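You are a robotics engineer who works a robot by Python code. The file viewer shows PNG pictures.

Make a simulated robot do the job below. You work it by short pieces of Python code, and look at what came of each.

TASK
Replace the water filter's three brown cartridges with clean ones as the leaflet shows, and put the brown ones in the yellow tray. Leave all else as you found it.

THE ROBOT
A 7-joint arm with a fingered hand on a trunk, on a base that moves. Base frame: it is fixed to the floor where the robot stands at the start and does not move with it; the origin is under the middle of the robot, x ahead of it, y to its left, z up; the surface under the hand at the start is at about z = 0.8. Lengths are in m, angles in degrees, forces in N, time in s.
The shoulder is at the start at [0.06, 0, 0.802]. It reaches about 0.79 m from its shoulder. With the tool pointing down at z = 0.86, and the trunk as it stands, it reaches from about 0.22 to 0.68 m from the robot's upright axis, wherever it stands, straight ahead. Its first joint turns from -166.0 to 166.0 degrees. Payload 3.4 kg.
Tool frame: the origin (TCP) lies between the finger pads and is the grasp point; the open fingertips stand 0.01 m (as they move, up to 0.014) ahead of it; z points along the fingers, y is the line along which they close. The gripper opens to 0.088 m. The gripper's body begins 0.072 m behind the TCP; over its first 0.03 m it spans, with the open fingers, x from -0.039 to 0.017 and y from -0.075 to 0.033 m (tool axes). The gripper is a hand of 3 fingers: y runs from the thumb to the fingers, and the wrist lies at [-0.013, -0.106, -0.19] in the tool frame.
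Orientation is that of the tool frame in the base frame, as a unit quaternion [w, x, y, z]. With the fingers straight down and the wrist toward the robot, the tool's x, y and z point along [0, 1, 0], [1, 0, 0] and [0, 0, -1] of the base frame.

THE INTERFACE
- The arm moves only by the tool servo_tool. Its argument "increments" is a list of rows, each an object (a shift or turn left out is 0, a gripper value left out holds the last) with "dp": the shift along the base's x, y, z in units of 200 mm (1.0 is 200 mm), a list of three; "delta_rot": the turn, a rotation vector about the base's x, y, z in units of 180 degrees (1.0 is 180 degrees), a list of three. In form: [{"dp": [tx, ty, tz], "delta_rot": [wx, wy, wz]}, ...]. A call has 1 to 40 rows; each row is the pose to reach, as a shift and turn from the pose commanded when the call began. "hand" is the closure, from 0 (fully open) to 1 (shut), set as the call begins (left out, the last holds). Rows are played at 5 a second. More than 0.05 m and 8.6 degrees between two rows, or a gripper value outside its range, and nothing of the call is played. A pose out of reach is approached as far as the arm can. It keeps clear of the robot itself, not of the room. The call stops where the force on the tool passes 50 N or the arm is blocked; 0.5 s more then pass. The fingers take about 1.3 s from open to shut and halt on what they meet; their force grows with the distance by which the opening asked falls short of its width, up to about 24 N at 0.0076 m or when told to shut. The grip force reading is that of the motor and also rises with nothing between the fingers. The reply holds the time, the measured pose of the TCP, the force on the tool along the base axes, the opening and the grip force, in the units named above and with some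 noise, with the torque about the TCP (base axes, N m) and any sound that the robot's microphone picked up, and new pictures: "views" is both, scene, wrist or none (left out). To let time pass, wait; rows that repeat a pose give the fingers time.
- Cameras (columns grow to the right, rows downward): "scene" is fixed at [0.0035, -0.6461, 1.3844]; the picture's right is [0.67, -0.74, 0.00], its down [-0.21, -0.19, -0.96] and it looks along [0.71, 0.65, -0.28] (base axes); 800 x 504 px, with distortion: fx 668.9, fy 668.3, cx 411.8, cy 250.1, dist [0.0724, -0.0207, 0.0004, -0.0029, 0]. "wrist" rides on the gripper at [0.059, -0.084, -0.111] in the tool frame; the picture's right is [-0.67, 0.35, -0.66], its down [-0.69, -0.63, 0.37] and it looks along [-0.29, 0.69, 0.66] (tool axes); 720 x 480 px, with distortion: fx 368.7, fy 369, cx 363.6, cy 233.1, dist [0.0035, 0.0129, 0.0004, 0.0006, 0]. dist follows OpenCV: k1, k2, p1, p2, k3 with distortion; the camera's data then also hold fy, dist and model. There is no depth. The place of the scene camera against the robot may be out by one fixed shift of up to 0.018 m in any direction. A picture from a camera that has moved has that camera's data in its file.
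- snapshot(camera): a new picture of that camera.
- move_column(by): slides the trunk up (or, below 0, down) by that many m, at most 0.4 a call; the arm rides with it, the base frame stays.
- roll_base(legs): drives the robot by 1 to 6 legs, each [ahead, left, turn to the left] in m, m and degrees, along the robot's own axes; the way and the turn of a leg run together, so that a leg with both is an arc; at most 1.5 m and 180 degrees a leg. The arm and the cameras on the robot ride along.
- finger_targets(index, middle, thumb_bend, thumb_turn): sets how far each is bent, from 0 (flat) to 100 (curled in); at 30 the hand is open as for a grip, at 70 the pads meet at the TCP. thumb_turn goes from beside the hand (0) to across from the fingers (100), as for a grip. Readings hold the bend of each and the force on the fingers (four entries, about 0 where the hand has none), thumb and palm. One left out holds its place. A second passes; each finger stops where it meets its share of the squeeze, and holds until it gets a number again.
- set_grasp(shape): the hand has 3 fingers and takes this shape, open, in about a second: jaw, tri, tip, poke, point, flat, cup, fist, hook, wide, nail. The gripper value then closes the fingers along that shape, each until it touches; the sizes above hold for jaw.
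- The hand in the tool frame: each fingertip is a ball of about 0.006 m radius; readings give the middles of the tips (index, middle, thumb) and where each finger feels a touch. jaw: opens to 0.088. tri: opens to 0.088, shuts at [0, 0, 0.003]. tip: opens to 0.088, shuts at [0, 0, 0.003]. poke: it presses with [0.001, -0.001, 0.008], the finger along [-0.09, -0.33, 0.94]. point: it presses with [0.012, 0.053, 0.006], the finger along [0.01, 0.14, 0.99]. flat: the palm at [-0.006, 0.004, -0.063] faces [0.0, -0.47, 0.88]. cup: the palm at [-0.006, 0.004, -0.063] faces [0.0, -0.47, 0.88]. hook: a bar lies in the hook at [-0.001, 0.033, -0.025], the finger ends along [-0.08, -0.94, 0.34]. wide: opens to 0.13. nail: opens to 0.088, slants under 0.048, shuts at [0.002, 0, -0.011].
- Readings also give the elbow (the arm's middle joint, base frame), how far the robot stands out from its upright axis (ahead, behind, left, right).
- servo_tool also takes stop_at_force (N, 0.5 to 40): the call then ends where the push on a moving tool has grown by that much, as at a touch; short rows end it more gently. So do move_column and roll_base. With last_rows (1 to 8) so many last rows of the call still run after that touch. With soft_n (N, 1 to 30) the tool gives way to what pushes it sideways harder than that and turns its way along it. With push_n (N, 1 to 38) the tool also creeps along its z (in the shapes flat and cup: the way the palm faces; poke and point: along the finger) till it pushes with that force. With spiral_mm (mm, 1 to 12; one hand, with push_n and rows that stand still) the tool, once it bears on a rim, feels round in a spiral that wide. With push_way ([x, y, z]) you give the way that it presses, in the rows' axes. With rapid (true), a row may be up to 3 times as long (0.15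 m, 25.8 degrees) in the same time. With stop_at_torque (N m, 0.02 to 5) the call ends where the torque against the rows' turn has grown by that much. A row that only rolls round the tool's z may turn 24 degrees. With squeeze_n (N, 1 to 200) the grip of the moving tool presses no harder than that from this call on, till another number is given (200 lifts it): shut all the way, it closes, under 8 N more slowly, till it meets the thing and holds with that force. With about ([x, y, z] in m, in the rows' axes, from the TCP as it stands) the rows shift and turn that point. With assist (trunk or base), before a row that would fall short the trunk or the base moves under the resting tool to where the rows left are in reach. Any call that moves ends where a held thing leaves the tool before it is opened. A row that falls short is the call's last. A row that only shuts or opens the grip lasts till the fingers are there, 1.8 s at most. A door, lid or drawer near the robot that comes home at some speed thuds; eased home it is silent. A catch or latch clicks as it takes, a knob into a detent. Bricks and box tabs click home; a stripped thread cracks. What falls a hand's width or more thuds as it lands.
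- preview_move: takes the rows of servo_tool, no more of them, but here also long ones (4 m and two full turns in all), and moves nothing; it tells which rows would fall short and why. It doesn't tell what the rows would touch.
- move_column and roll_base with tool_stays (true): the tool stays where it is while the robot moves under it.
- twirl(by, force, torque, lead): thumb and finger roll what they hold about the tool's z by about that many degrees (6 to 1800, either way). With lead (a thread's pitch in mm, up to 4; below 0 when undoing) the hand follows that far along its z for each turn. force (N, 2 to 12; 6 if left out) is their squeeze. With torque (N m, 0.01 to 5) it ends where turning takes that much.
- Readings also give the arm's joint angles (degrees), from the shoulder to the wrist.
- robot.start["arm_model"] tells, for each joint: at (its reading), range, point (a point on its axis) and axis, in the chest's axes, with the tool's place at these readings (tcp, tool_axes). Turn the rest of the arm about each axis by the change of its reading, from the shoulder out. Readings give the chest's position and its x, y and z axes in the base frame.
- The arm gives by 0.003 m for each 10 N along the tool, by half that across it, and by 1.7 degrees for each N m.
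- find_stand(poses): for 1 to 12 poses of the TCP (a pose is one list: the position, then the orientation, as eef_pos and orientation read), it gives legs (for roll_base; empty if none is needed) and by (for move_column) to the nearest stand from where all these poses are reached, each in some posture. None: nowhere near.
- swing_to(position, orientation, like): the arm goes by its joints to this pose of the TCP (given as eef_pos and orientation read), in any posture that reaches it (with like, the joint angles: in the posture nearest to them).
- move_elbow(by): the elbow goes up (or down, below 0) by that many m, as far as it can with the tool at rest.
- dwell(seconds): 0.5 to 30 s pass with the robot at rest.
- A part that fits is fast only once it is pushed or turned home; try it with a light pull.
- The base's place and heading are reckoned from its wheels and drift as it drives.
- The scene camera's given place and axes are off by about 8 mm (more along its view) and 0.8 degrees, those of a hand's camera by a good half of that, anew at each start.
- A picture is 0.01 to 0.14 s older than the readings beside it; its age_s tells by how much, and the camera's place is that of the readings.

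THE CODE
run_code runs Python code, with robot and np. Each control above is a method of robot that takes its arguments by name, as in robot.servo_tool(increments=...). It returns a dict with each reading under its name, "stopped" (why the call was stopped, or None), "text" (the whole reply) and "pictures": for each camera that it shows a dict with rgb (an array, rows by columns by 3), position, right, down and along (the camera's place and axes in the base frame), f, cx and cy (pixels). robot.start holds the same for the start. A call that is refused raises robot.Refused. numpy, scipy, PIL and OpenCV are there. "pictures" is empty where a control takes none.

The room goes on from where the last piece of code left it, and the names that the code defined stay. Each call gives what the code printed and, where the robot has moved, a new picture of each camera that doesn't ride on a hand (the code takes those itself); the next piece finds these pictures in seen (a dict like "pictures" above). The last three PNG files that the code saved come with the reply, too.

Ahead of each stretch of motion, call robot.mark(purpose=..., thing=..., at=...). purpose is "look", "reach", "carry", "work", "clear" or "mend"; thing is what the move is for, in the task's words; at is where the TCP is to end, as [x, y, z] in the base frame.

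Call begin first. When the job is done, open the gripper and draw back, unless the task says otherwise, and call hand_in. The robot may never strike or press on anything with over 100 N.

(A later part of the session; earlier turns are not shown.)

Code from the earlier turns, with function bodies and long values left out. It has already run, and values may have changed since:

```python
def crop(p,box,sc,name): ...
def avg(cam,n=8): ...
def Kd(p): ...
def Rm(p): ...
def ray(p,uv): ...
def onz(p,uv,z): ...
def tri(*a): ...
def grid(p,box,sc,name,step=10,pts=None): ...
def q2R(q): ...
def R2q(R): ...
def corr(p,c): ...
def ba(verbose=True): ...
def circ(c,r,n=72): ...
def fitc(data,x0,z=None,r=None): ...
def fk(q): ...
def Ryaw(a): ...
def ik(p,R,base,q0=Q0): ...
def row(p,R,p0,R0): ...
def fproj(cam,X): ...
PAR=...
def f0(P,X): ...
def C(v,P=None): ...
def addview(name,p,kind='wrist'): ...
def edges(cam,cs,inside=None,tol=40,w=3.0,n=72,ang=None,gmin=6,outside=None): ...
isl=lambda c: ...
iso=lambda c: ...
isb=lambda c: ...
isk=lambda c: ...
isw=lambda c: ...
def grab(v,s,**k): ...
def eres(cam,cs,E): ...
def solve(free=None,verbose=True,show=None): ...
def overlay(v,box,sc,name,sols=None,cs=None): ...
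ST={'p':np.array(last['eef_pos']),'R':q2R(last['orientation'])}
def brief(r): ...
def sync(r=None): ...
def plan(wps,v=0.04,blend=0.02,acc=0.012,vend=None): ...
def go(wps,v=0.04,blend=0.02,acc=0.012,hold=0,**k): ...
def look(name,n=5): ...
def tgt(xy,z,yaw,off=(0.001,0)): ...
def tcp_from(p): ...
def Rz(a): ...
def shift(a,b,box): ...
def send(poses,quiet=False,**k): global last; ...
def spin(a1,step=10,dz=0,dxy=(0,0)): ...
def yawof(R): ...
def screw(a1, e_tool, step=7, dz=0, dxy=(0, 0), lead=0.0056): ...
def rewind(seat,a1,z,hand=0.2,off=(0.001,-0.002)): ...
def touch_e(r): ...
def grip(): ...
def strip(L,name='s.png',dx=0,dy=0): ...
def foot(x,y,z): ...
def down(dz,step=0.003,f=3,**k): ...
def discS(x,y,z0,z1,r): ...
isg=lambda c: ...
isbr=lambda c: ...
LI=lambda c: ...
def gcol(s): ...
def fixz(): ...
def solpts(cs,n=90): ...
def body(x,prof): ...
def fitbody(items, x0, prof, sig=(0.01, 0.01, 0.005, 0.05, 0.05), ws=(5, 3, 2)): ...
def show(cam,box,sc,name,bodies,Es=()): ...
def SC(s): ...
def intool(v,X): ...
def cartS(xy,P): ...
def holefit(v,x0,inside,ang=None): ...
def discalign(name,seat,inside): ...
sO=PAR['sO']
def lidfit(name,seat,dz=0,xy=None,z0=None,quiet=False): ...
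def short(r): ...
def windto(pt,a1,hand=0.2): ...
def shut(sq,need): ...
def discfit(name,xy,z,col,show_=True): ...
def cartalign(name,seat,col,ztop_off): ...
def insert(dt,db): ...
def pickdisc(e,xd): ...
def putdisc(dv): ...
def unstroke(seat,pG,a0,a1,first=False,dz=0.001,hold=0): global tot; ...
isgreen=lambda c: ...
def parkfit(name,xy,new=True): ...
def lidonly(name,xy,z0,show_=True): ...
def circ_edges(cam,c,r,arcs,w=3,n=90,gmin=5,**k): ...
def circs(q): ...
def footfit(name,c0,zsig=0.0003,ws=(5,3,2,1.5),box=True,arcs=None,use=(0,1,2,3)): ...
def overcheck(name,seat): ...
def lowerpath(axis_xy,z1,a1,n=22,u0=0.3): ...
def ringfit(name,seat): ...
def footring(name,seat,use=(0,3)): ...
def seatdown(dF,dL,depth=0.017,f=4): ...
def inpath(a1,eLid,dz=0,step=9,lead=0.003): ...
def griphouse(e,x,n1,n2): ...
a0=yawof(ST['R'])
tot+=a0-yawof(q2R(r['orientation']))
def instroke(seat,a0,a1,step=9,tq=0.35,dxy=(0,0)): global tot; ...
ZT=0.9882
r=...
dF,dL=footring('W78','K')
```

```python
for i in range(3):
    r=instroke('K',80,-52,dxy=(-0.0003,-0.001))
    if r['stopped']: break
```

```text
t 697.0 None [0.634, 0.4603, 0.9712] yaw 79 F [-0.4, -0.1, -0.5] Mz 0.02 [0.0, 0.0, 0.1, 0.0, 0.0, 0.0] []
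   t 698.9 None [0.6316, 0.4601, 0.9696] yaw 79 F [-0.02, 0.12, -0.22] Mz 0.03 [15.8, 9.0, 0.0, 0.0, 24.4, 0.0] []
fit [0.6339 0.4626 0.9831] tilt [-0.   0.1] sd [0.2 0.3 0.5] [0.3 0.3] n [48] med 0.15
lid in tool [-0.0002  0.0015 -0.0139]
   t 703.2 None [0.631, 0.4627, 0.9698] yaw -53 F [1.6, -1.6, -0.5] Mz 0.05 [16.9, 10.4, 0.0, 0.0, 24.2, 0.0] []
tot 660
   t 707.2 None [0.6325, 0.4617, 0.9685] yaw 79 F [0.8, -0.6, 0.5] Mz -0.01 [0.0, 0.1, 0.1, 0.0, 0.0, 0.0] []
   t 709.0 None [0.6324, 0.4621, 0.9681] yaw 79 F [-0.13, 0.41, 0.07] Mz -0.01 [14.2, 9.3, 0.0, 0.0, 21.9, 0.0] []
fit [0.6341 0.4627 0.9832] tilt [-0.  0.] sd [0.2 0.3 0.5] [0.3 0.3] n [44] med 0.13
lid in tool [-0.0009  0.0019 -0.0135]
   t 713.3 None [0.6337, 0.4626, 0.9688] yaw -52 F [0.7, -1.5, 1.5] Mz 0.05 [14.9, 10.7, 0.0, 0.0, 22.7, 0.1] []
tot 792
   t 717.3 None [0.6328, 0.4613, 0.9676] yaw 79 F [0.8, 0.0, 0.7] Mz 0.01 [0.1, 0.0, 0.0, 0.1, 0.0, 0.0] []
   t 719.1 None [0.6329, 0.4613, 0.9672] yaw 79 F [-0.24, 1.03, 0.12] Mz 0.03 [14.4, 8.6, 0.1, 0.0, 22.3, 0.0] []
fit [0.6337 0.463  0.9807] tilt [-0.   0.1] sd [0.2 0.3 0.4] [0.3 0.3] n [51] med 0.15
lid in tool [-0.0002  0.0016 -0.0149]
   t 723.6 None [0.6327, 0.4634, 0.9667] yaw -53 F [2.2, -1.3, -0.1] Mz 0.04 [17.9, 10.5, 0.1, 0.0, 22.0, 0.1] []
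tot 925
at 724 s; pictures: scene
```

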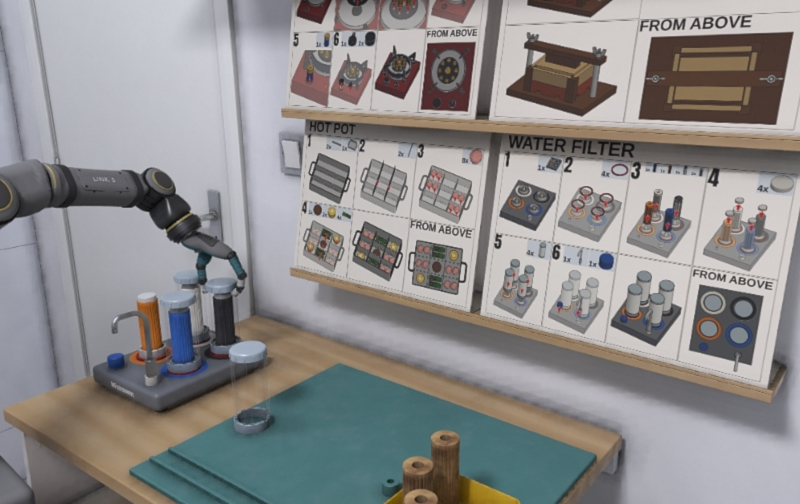

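```python
r=instroke('K',80,-52,step=6.5,dxy=(0,-0.001)); print(r['moment'])
if not r['stopped']:
    r=instroke('K',65,-50,step=4.5,dxy=(0,-0.001)); print(r['moment'])
eL=np.array([-0.001,0.002,-0.0145])
look('W79',4); dF,dL=footring('W79','K')
```

```text
t 727.8 None [0.6325, 0.4605, 0.9664] yaw 79 F [-0.5, 0.4, 0.3] Mz 0.01 [0.0, 0.0, 0.0, 0.1, 0.0, 0.1] []
   t 729.7 None [0.6326, 0.4607, 0.966] yaw 79 F [-0.2, 0.09, 0.07] Mz -0.05 [14.8, 8.0, 0.0, 0.1, 23.7, 0.0] []
fit [0.6344 0.4616 0.9797] tilt [-0.1  0.2] sd [0.2 0.3 0.5] [0.3 0.4] n [51] med 0.12
lid in tool [ 0.0004  0.0022 -0.0152]
   t 735.4 None [0.6313, 0.4632, 0.9652] yaw -53 F [-1.0, -2.6, 0.1] Mz 0.02 [16.1, 9.5, 0.0, 0.0, 23.5, 0.1] []
tot 1058
[-0.02, -0.01, 0.02]
   t 739.3 None [0.6317, 0.4612, 0.9667] yaw 64 F [-0.2, -0.8, 0.7] Mz 0.02 [0.0, 0.0, 0.0, 0.1, 0.1, 0.0] []
   t 741.1 None [0.6313, 0.4619, 0.9661] yaw 64 F [0.23, 0.59, -0.16] Mz 0.02 [15.4, 8.8, 0.0, 0.0, 22.4, 0.0] []
fit [0.6333 0.4624 0.98  ] tilt [0. 0.] sd [0.3 0.3 0.5] [0.3 0.3] n [44] med 0.14
lid in tool [-0.0014  0.0018 -0.0137]
   t 745.6 stopped in row 19: the torque grew by the amount asked; the commanded pose is now the measured one [0.632, 0.4638, 0.965] yaw 1 F [-0.2, 0.9, 0.5] Mz 0.48 [17.9, 8.4, 0.0, 0.0, 24.1, 0.0] []
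tot 1122
[-0.01, -0.06, 0.48]
foot [0.6388 0.4576 0.8433] in tool [-0.0065  0.0042  0.1213] [22, 12]
fit [0.6337 0.4609 0.8392] tilt [ 0. -0.] sd [0.1 0.1 0.2] [0.1 0.1] n [70] med 0.08
fit [0.6334 0.4609 0.9789] tilt [0. 0.] sd [0.3 0.1 0.4] [0.2 0.2] n [40] med 0.21
foot-ring [ 5.1 -3.3  4.1] lid-ring [ -0.3   0.  139.7] lid in tool [-0.0023  0.0009 -0.0143]
at 746 s; pictures: scene, f.png, w.png
```

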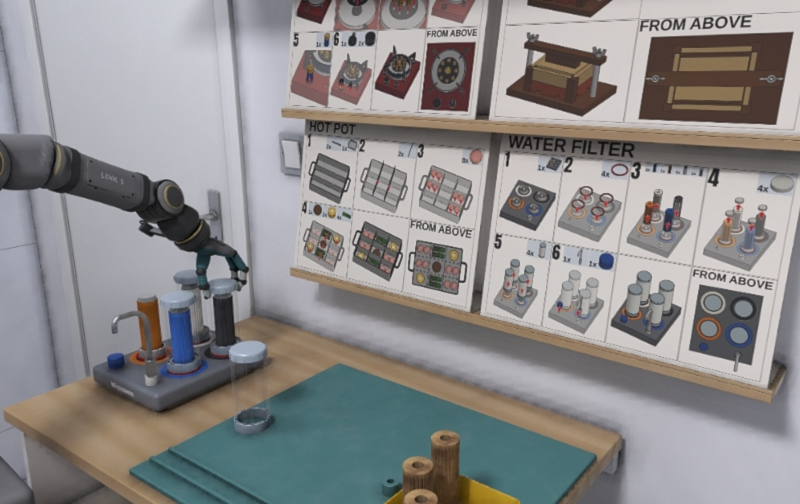

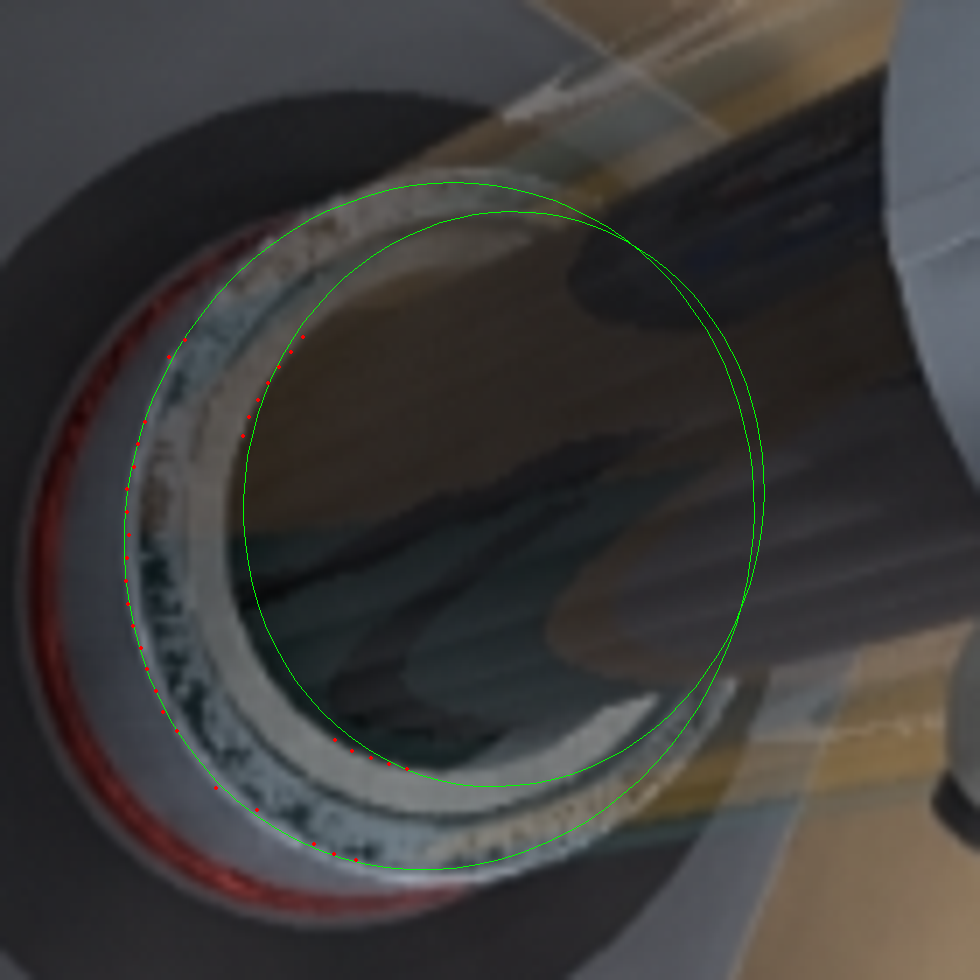

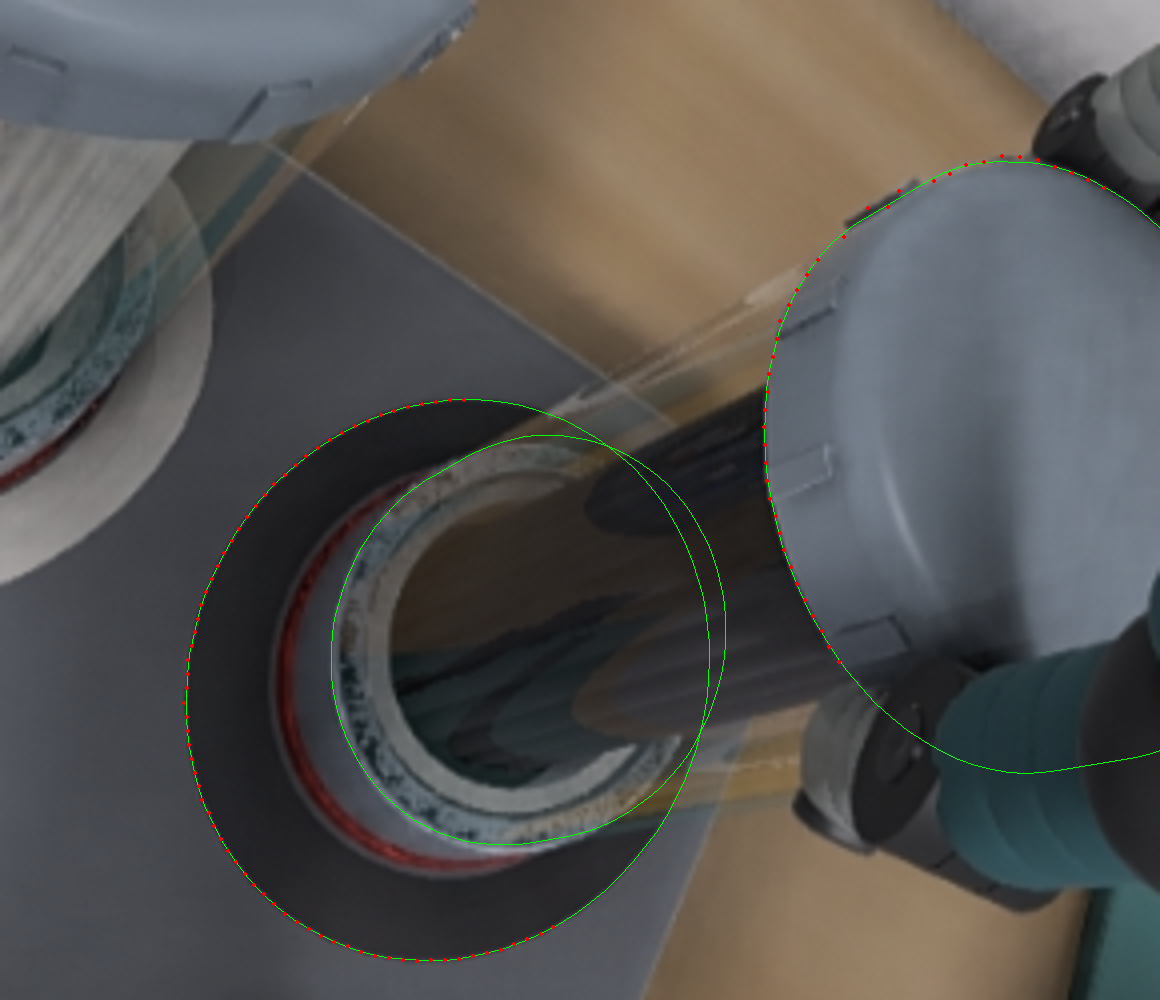

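```python
sync(r); ST['R']=Ryaw(yawof(ST['R']))
robot.mark(purpose='clear',thing='clear housing of the black seat',at=[0.632,0.46,1.02])
r=send([(ST['p'],ST['R'])]*2,hand=0.2,quiet=True); short(r)
p0=ST['p'].copy()
pT=tgt((0.541,0.235),0.970,20,(0.0015,-0.001))
robot.mark(purpose='reach',thing='clear housing of the orange seat',at=[0.541,0.235,0.93])
r=go([(p0+[0,0,0.04],None,0.02),(p0+[-0.005,-0.018,0.06],2,0.035),(np.r_[pT[:2]+[0.01,0.025],1.01],19,0.04),(pT+[0,0,0.015],20,0.025),(pT,20,0.02)],blend=0.02,hold=1,quiet=True); short(r)
e,x=lidonly('W80',(0.541,0.235),0.945)
```

```text
t 746.9 None [0.6325, 0.464, 0.9653] yaw 0 F [0.14, 0.17, 0.22] Mz 0.01 [0.0, 0.0, 0.1, 0.0, 0.1, 0.1] []
   t 749.8 None [0.5398, 0.2365, 0.9691] yaw 19 F [-0.1, -0.1, -0.1] Mz 0.0 [0.0, 0.0, 0.0, 0.1, 0.0, 0.0] []
fit [0.5403 0.2346 0.9439] tilt [ 0.1 -0.1] sd [0.1 0.1 0.2] [0.2 0.2] n [63] med 0.18
lid in tool [-0.0012  0.0002  0.0243]
at 750 s; pictures: scene, w.png
```

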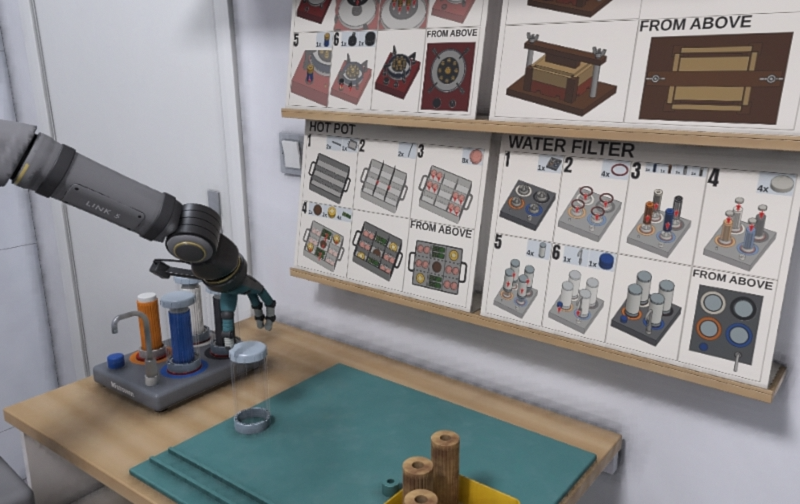

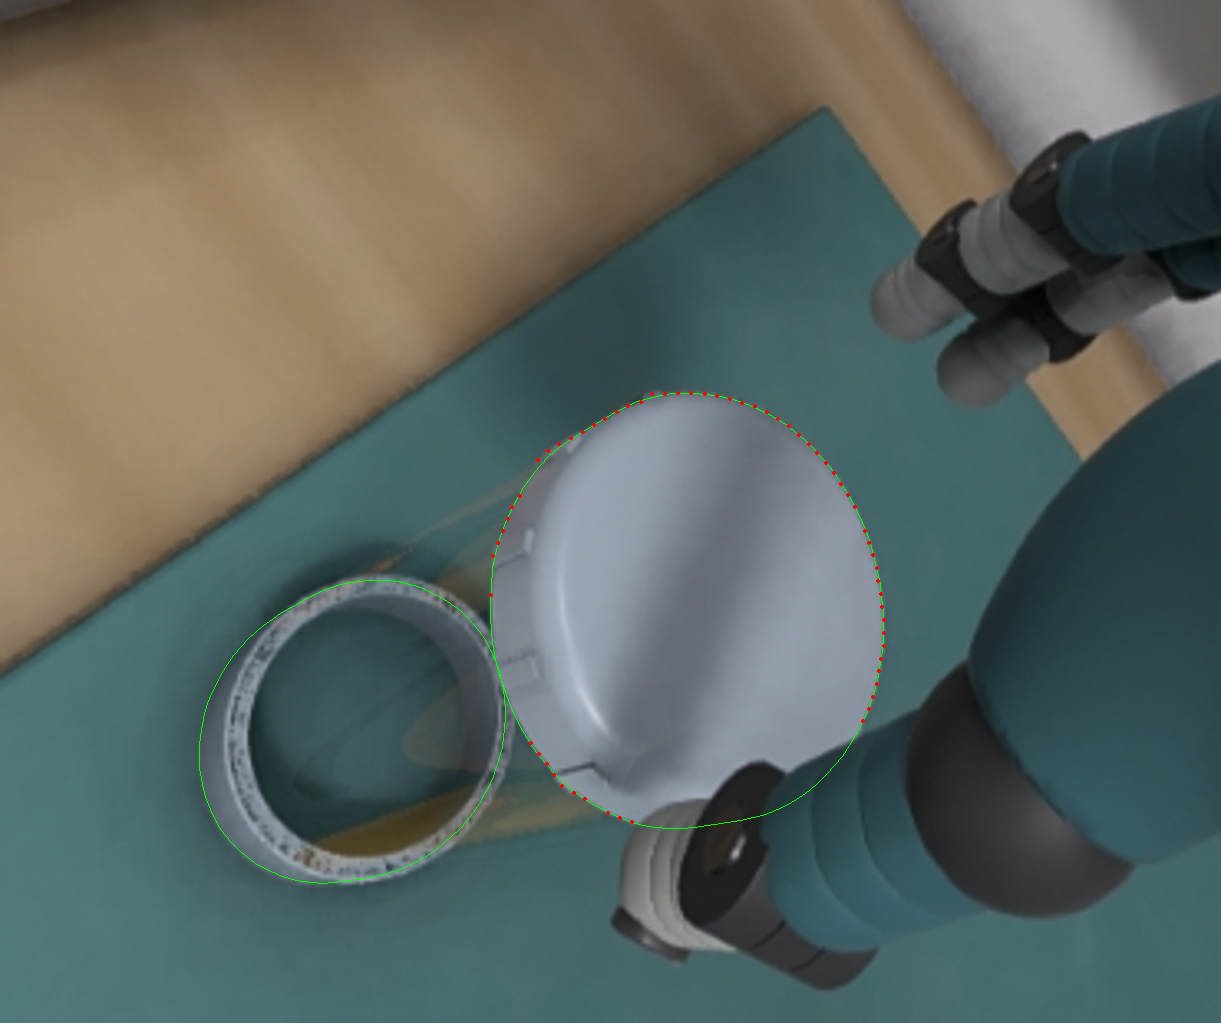

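```python
x=griphouse(e,x,'W81','W82')
robot.mark(purpose='carry',thing='clear housing of the orange seat',at=[0.53,0.545,0.974])
r=go([(ST['p']+[0,0,0.03],None)],v=0.012,quiet=True); short(r)
eL,x=lidonly('W82',x[:2],r['eef_pos'][2]+0.0147)
eF,cF=footfit('W82',x[:3]-[0,0,0.1356],zsig=0.00005)
```

```text
t 750.8 None [0.5372, 0.235, 0.9327] yaw 19 F [-0.4, 0.0, 0.5] Mz 0.01 [0.1, 0.0, 0.0, 0.0, 0.0, 0.0] []
fit [0.5412 0.2348 0.9435] tilt [ 0.  -0.1] sd [0.3 0.1 0.3] [0.2 0.2] n [38] med 0.14
lid in tool [-0.0017  0.0026 -0.0121]
   t 752.7 None [0.5383, 0.2354, 0.9305] yaw 19 F [-0.54, 0.22, 0.27] Mz 0.01 [14.5, 9.1, 0.1, 0.1, 24.1, 0.1] []
[[0.0037, 0.0292, 0.0023], [-0.0093, 0.029, 0.0027], [0.0002, -0.0257, 0.0026]] 0.0444
   t 754.2 None [0.5407, 0.2378, 0.961] yaw 19 F [0.5, -0.4, -1.9] Mz -0.03 [14.5, 9.4, 0.1, 0.0, 23.7, 0.2] []
fit [0.544  0.2346 0.9745] tilt [ 0. -0.] sd [0.5 0.1 0.7] [0.2 0.2] n [30] med 0.13
lid in tool [-0.0027  0.0027 -0.0148]
foot [0.5443 0.2344 0.8389] in tool [-0.0033  0.0009  0.1207] [22, 35, 24, 33]
at 754 s; pictures: scene, w.png, f.png
```

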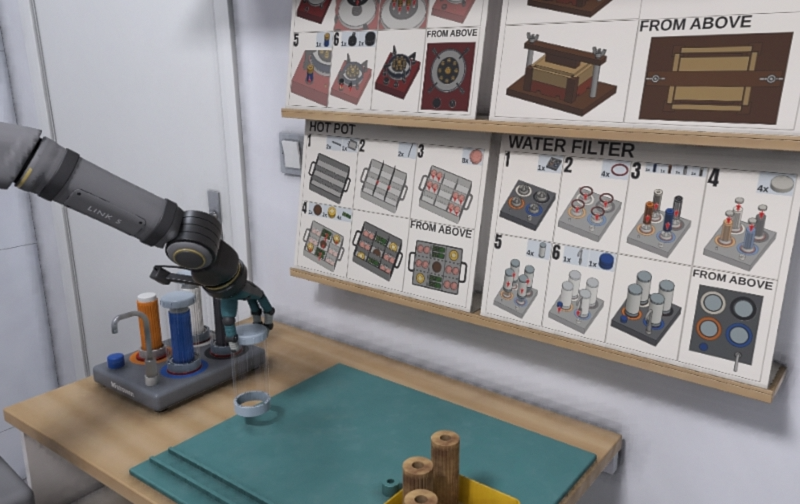

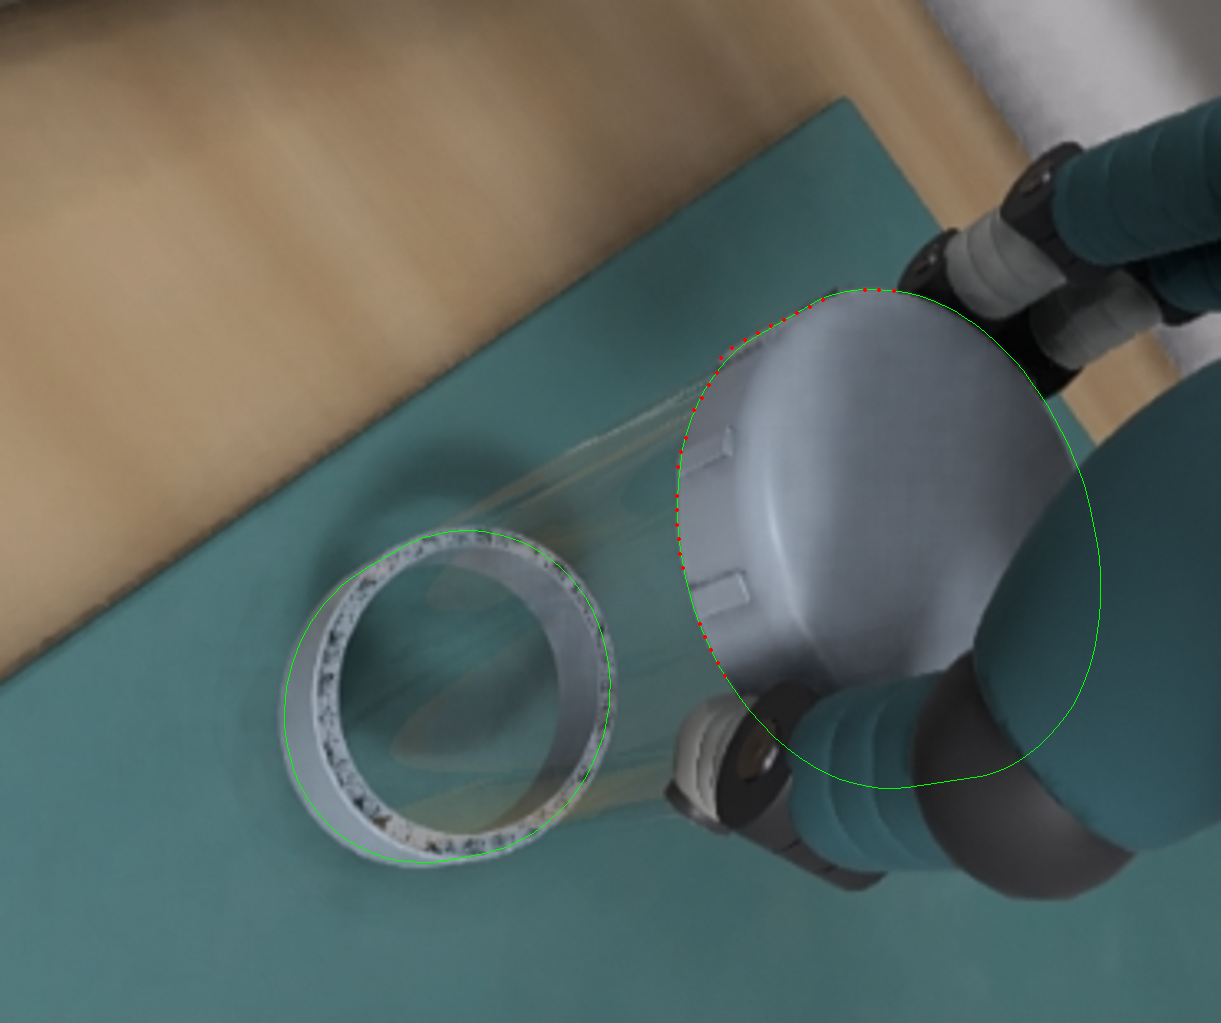

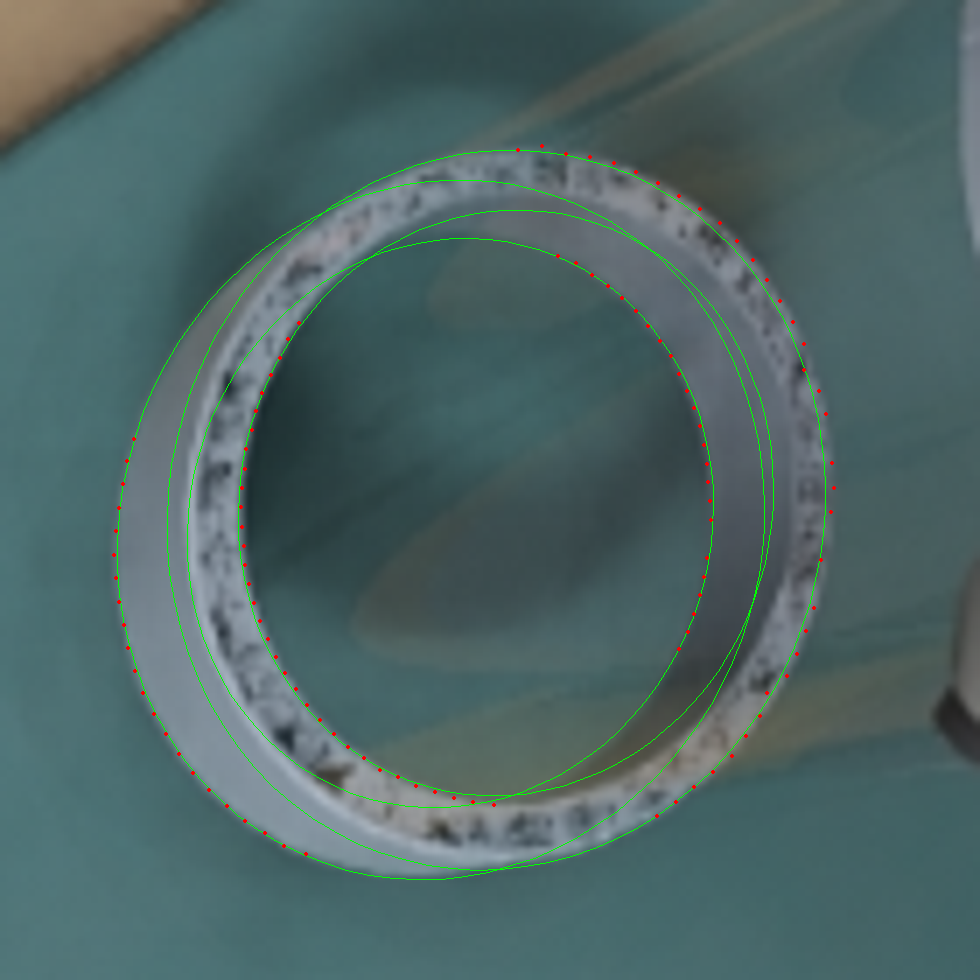

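```python
eH=(eF[:2]*2+eL[:2])/3
p0=ST['p'].copy(); pT=tgt(sO,1.099,70,-eH)
wps=[(p0+[0,0.012,0.095],26,0.035),(np.r_[p0[0]-0.002,p0[1]+0.085,1.124],40,0.04),(np.r_[pT[:2]+[0.0,-0.008],1.124],68,0.035),(pT,70,0.015)]
ps=plan(wps,blend=0.02)
pv=robot.preview_move(increments=[row(p,R,ST['p'],ST['R']) for p,R in ps]); print(pv['text'][:100],len(ps))
print(np.array([p for p,R in ps]).round(3))
ok=all(p[2]>1.115 for p,R in ps if np.linalg.norm(p[:2]-PAR['sB'])<0.072)
print(ok)
if ok and 'every row' in pv['text']:
    r=send(ps+[ps[-1]],quiet=True); short(r)
    c=overcheck('W83','O')
```

```text
every row is in reach
fingertips at the last pose, as now bent (base frame): [[0.533, 0.576, 1.096], 15
[[0.539 0.238 0.971]
 [0.539 0.241 0.995]
 [0.539 0.245 1.028]
 [0.539 0.255 1.06 ]
 [0.538 0.283 1.088]
 [0.538 0.312 1.115]
 [0.536 0.344 1.124]
 [0.534 0.379 1.124]
 [0.533 0.414 1.124]
 [0.531 0.449 1.124]
 [0.529 0.483 1.124]
 [0.527 0.516 1.124]
 [0.526 0.534 1.12 ]
 [0.526 0.541 1.11 ]
 [0.526 0.545 1.099]]
True
   t 758.5 None [0.5255, 0.5457, 1.0999] yaw 69 F [-0.8, 0.8, -1.7] Mz 0.01 [14.3, 9.0, 0.0, 0.0, 23.4, 0.0] []
foot-seat [-2.9 -0.5] foot z 0.9791 lid-seat [-2.9  0.2]
at 759 s; pictures: scene, w.png, s.png
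```

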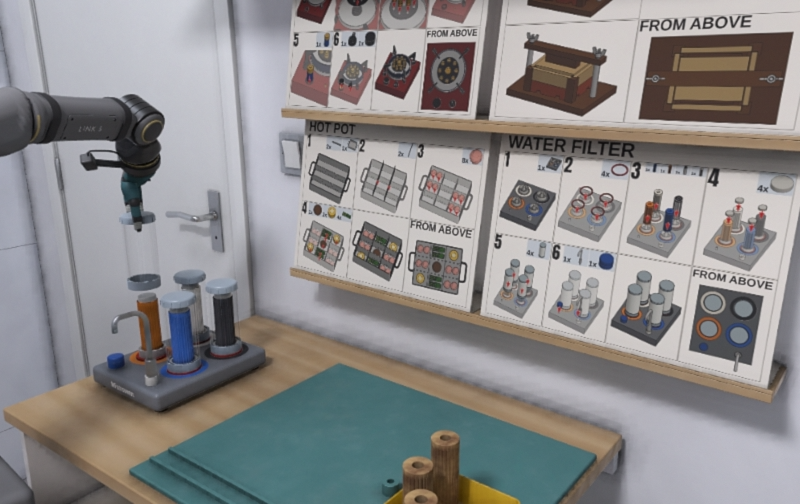

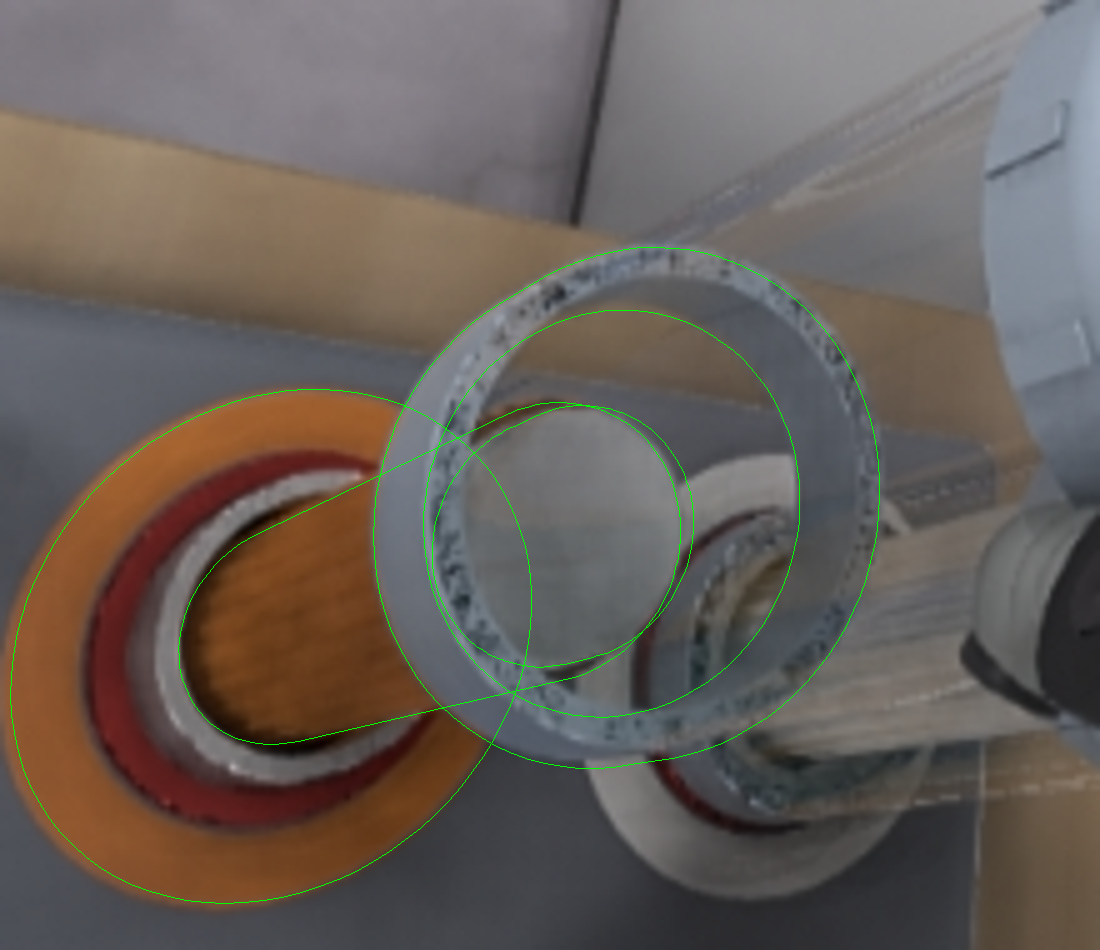

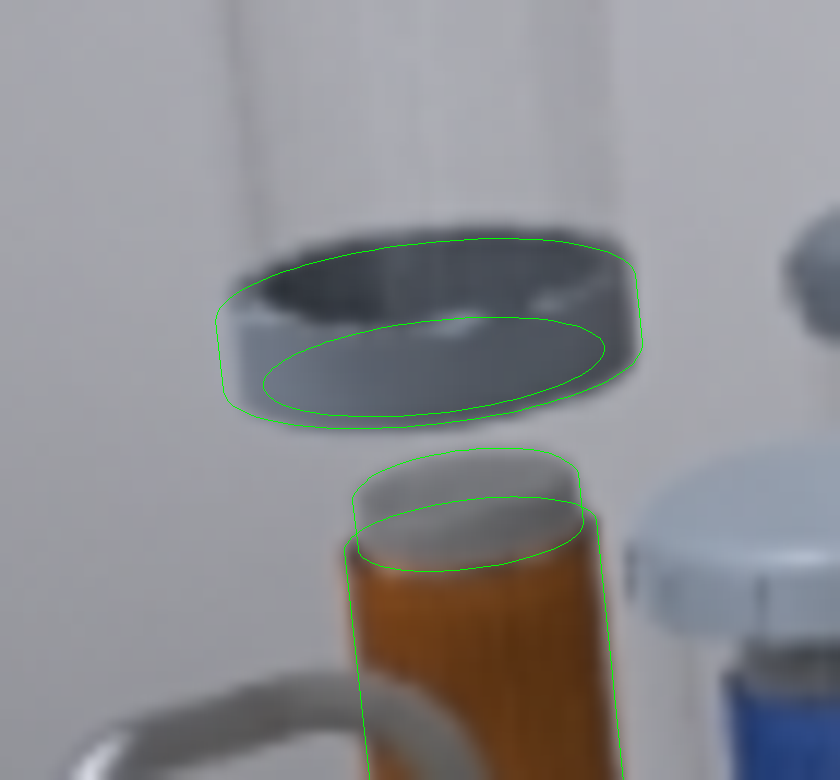

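```python
ps=lowerpath(np.array(sO[:2])+[0.0008,0.0005],0.985,116)
pv=robot.preview_move(increments=[row(p,R,ST['p'],ST['R']) for p,R in ps]); print(pv['text'][:100])
if 'every row' in pv['text']:
    r=send(ps,stop_at_force=4,quiet=True); short(r); print(r['joint angles'])
    look('W84',4); dF,dL=footring('W84','O')
```

```text
every row is in reach
fingertips at the last pose, as now bent (base frame): [[0.511, 0.569, 0.982],
   t 763.7 None [0.5282, 0.5402, 0.9855] yaw 115 F [-0.6, 0.1, -0.5] Mz 0.0 [15.1, 8.8, 0.0, 0.0, 24.0, 0.0] []
[-8.5, 43.9, 16.0, 59.8, 26.8, 81.7, -98.8]
foot [0.5292 0.5426 0.8644] in tool [-0.0028  0.0008  0.1207] [29, 29]
fit [0.5283 0.5464 0.8391] tilt [ 0. -0.] sd [0.1 0.1 0.3] [0.1 0.1] n [42] med 0.04
fit [0.5309 0.5449 0.9998] tilt [-0.  0.] sd [0.1 0.3 0.4] [0.2 0.2] n [34] med 0.27
foot-ring [ 0.9 -3.8 25.3] lid-ring [  2.6  -1.5 160.7] lid in tool [-0.0039  0.0033 -0.0147]
at 764 s; pictures: scene, f.png, w.png
```

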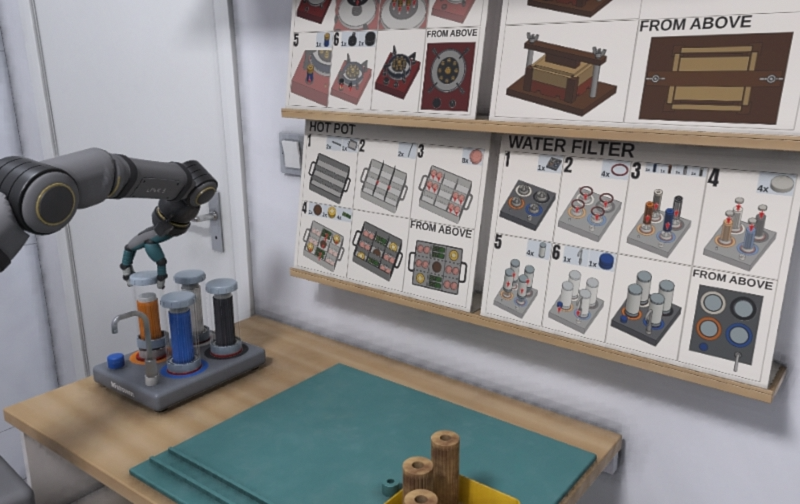

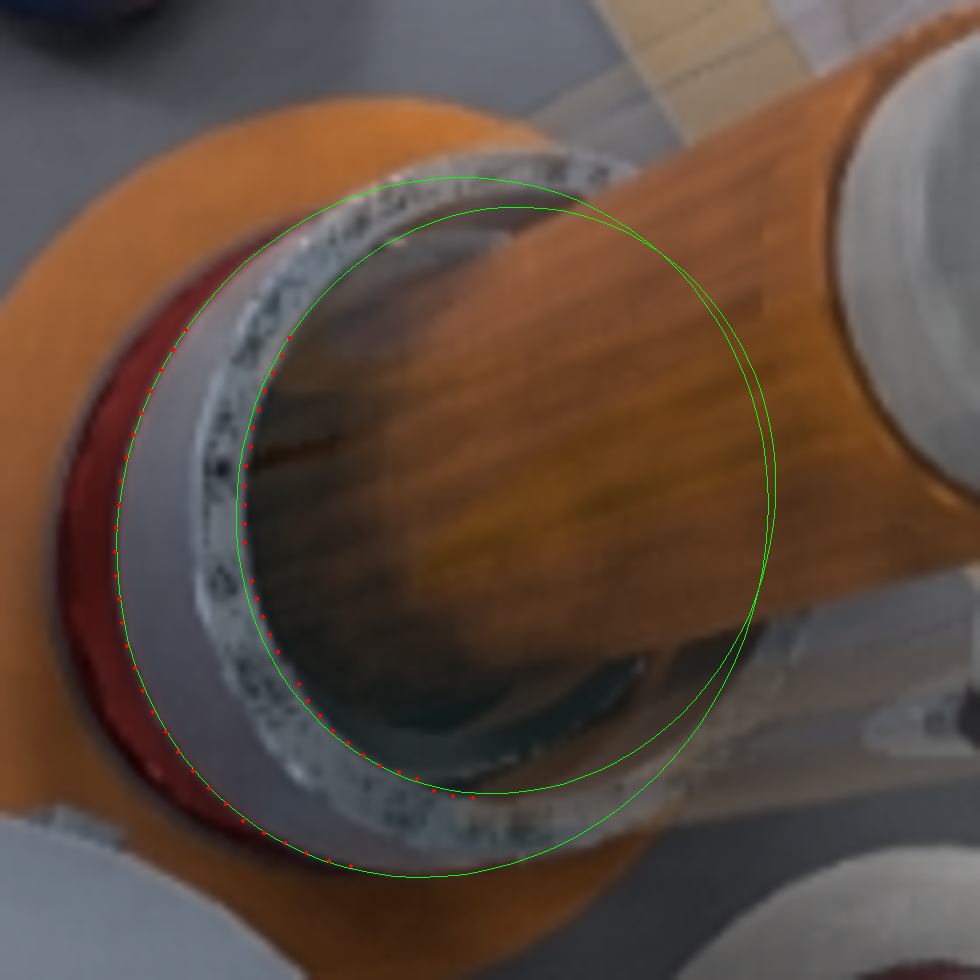

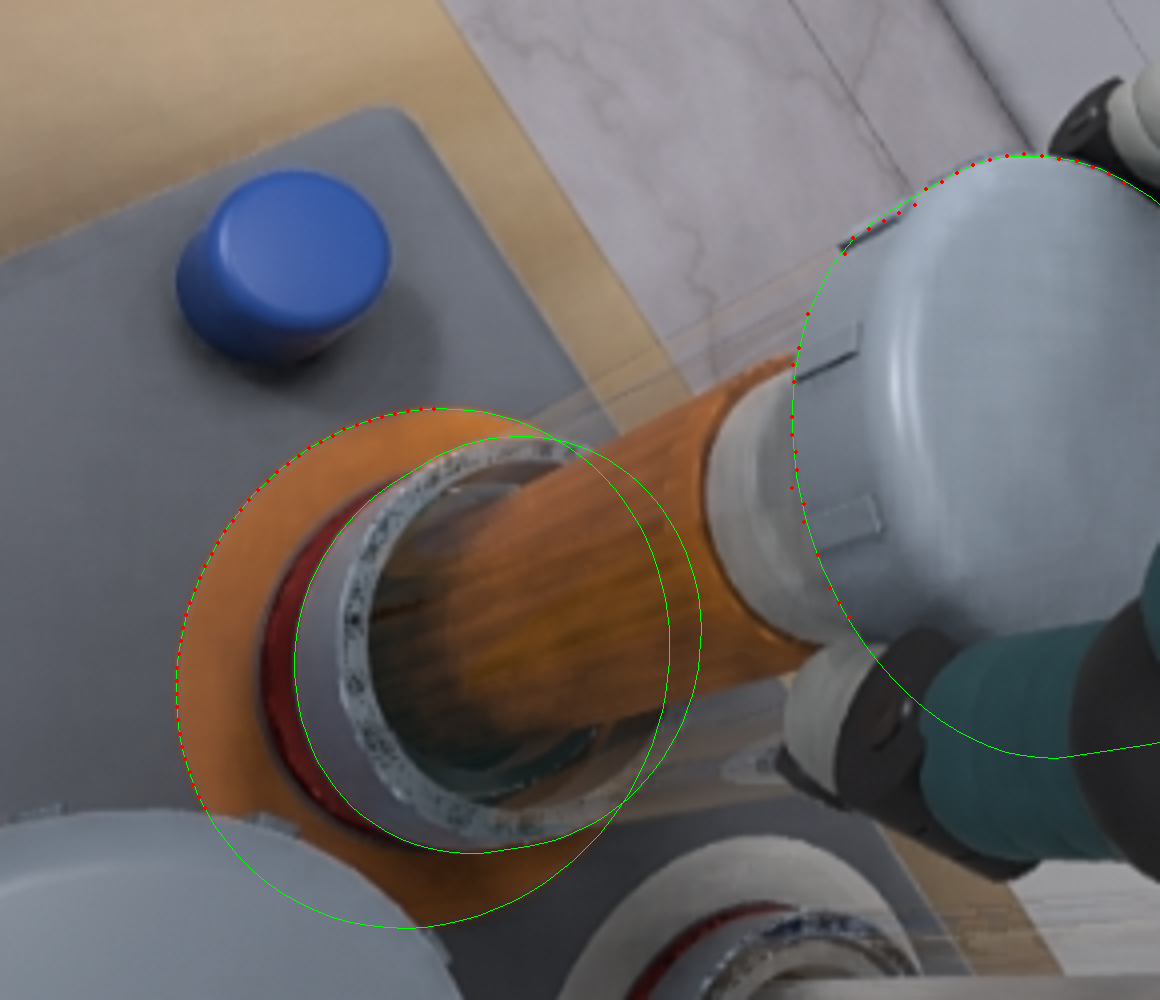

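```python
eL=np.array([-0.0035,0.003,-0.0147])
r=seatdown(dF,dL,depth=0.018)
look('W85',4); dF,dL=footring('W85','O')
```

```text
tilt 1.21
   t 766.4 stopped in row 11: the force on the tool changed by as much as was asked; the commanded pose now lies on the row's line, as far along as the tool got [0.5264, 0.5433, 0.9745] yaw 115 F [-1.0, -1.8, -1.1] Mz 0.02 [14.6, 8.4, 0.0, 0.0, 24.3, 0.0] []
[0.02, 0.0, 0.02]
foot [0.5287 0.5471 0.8522] in tool [-0.0028  0.0003  0.1207] [29, 31]
fit [0.5284 0.5462 0.8391] tilt [0. 0.] sd [0.1 0.1 0.3] [0.1 0.1] n [44] med 0.07
fit [0.5285 0.5465 0.9877] tilt [-0. -0.] sd [0.1 0.3 0.3] [0.2 0.2] n [32] med 0.19
foot-ring [ 0.3  0.9 13.1] lid-ring [1.000e-01 3.000e-01 1.486e+02] lid in tool [-0.0039  0.0027 -0.0147]
at 766 s; pictures: scene, f.png, w.png
```

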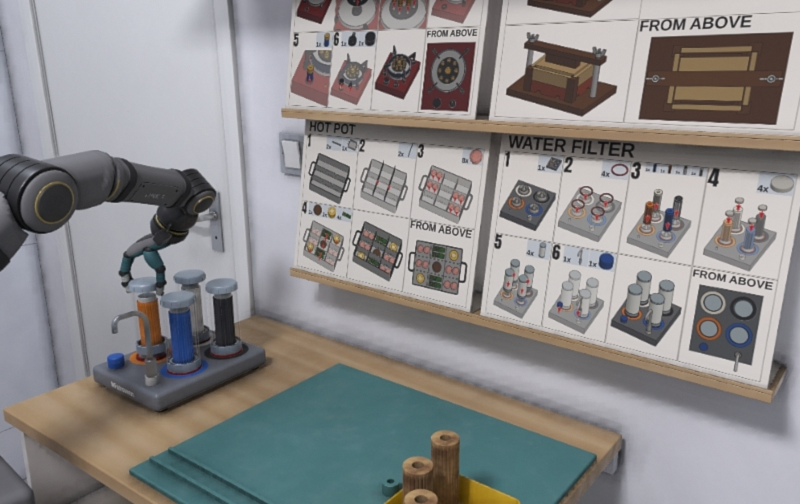

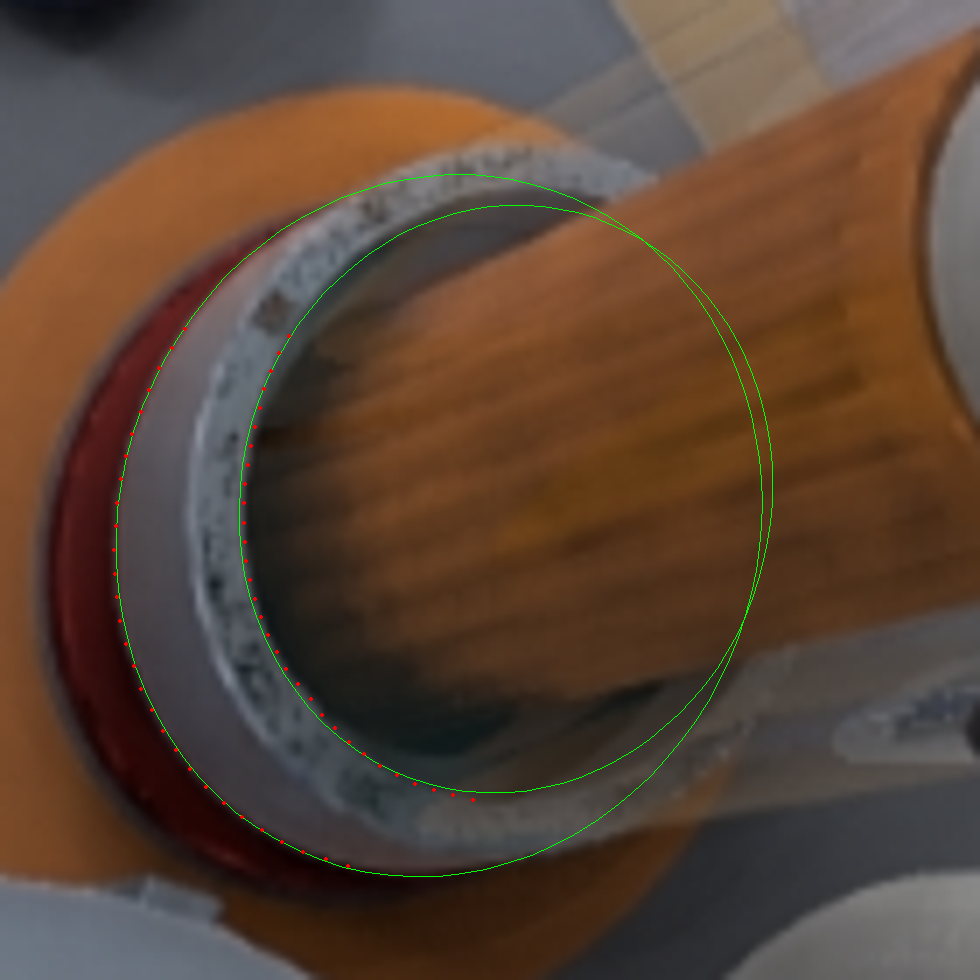

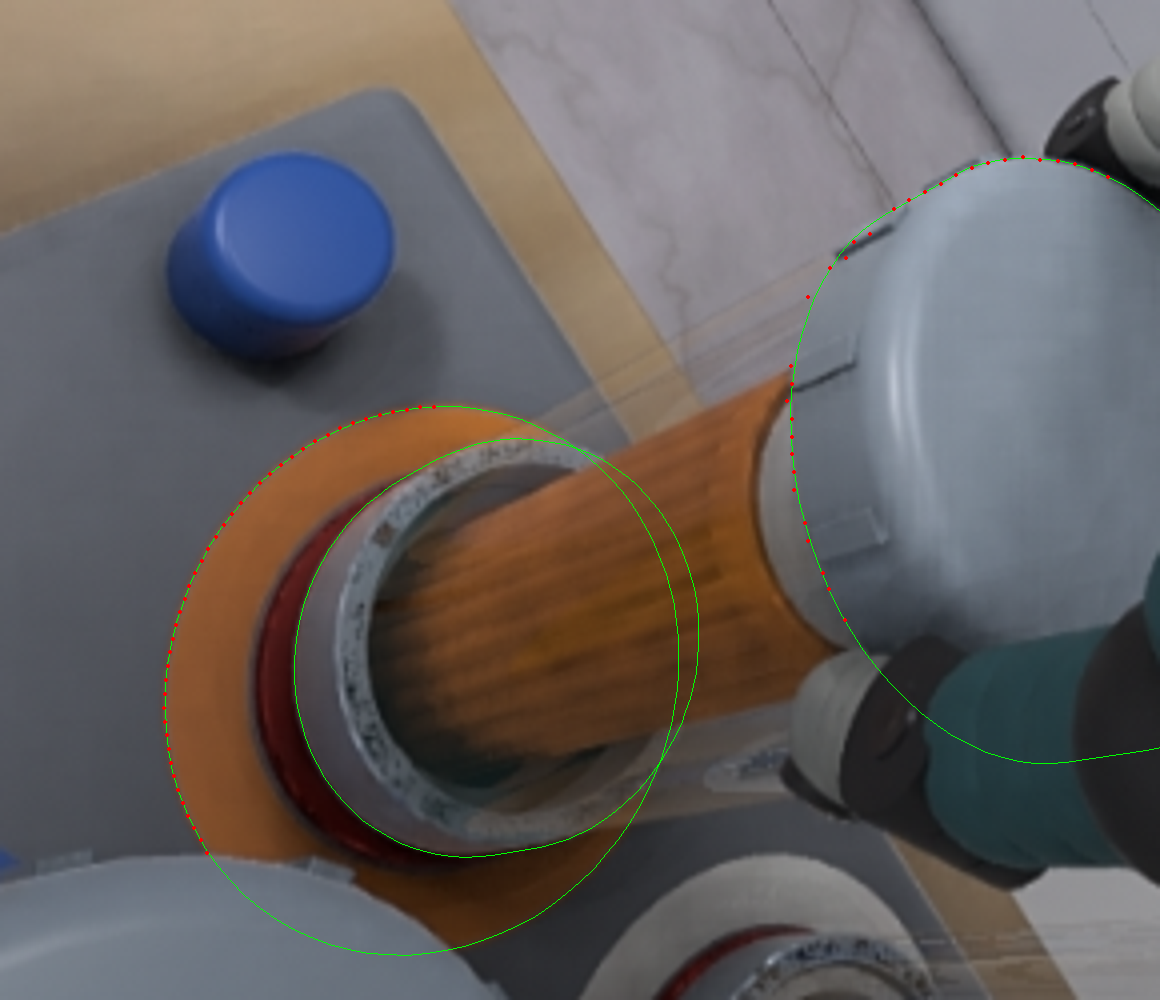

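```python
robot.mark(purpose='work',thing='clear housing of the orange seat',at=[0.53,0.545,0.9645])
tot=0; a0=yawof(ST['R']); ee=np.array([-0.003,0.0022,-0.0146])
l0=ST['p']+ST['R']@ee; dxy=np.array(sO[:2])+[-0.0005,-0.0008]-l0[:2]; print(l0,dxy)
ps=inpath(-70,ee,dz=-0.0008); n=len(ps)
ps=[(p+np.r_[dxy,0]*min(1,(i+1)/n*1.5),R) for i,(p,R) in enumerate(ps)]
r=send(ps,stop_at_torque=0.35,quiet=True); short(r); print(r['moment'])
tot+=a0-yawof(q2R(r['orientation'])); print(tot)
look('W86',4); dF,dL=footring('W86','O')
```

```text
[0.52747804 0.54791462 0.98915791] [ 0.00169969 -0.00338074]
   t 772.1 None [0.5316, 0.5484, 0.9725] yaw -71 F [0.2, 4.5, 3.5] Mz 0.04 [14.1, 8.2, 0.0, 0.0, 25.9, 0.0] []
[-0.13, -0.03, 0.04]
186.5548005458126
foot [0.529  0.5441 0.8504] in tool [-0.0054  0.0006  0.1207] [29, 25]
fit [0.5293 0.5452 0.8395] tilt [-0. -0.] sd [0.1 0.1 0.5] [0.1 0.1] n [37] med 0.07
fit [0.5295 0.5446 0.9859] tilt [ 0. -0.] sd [0.1 0.3 0.3] [0.2 0.2] n [37] med 0.18
foot-ring [-0.3 -1.  10.9] lid-ring [  0.2  -0.6 146.4] lid in tool [-0.0038  0.0022 -0.0147]
at 772 s; pictures: scene, f.png, w.png
```

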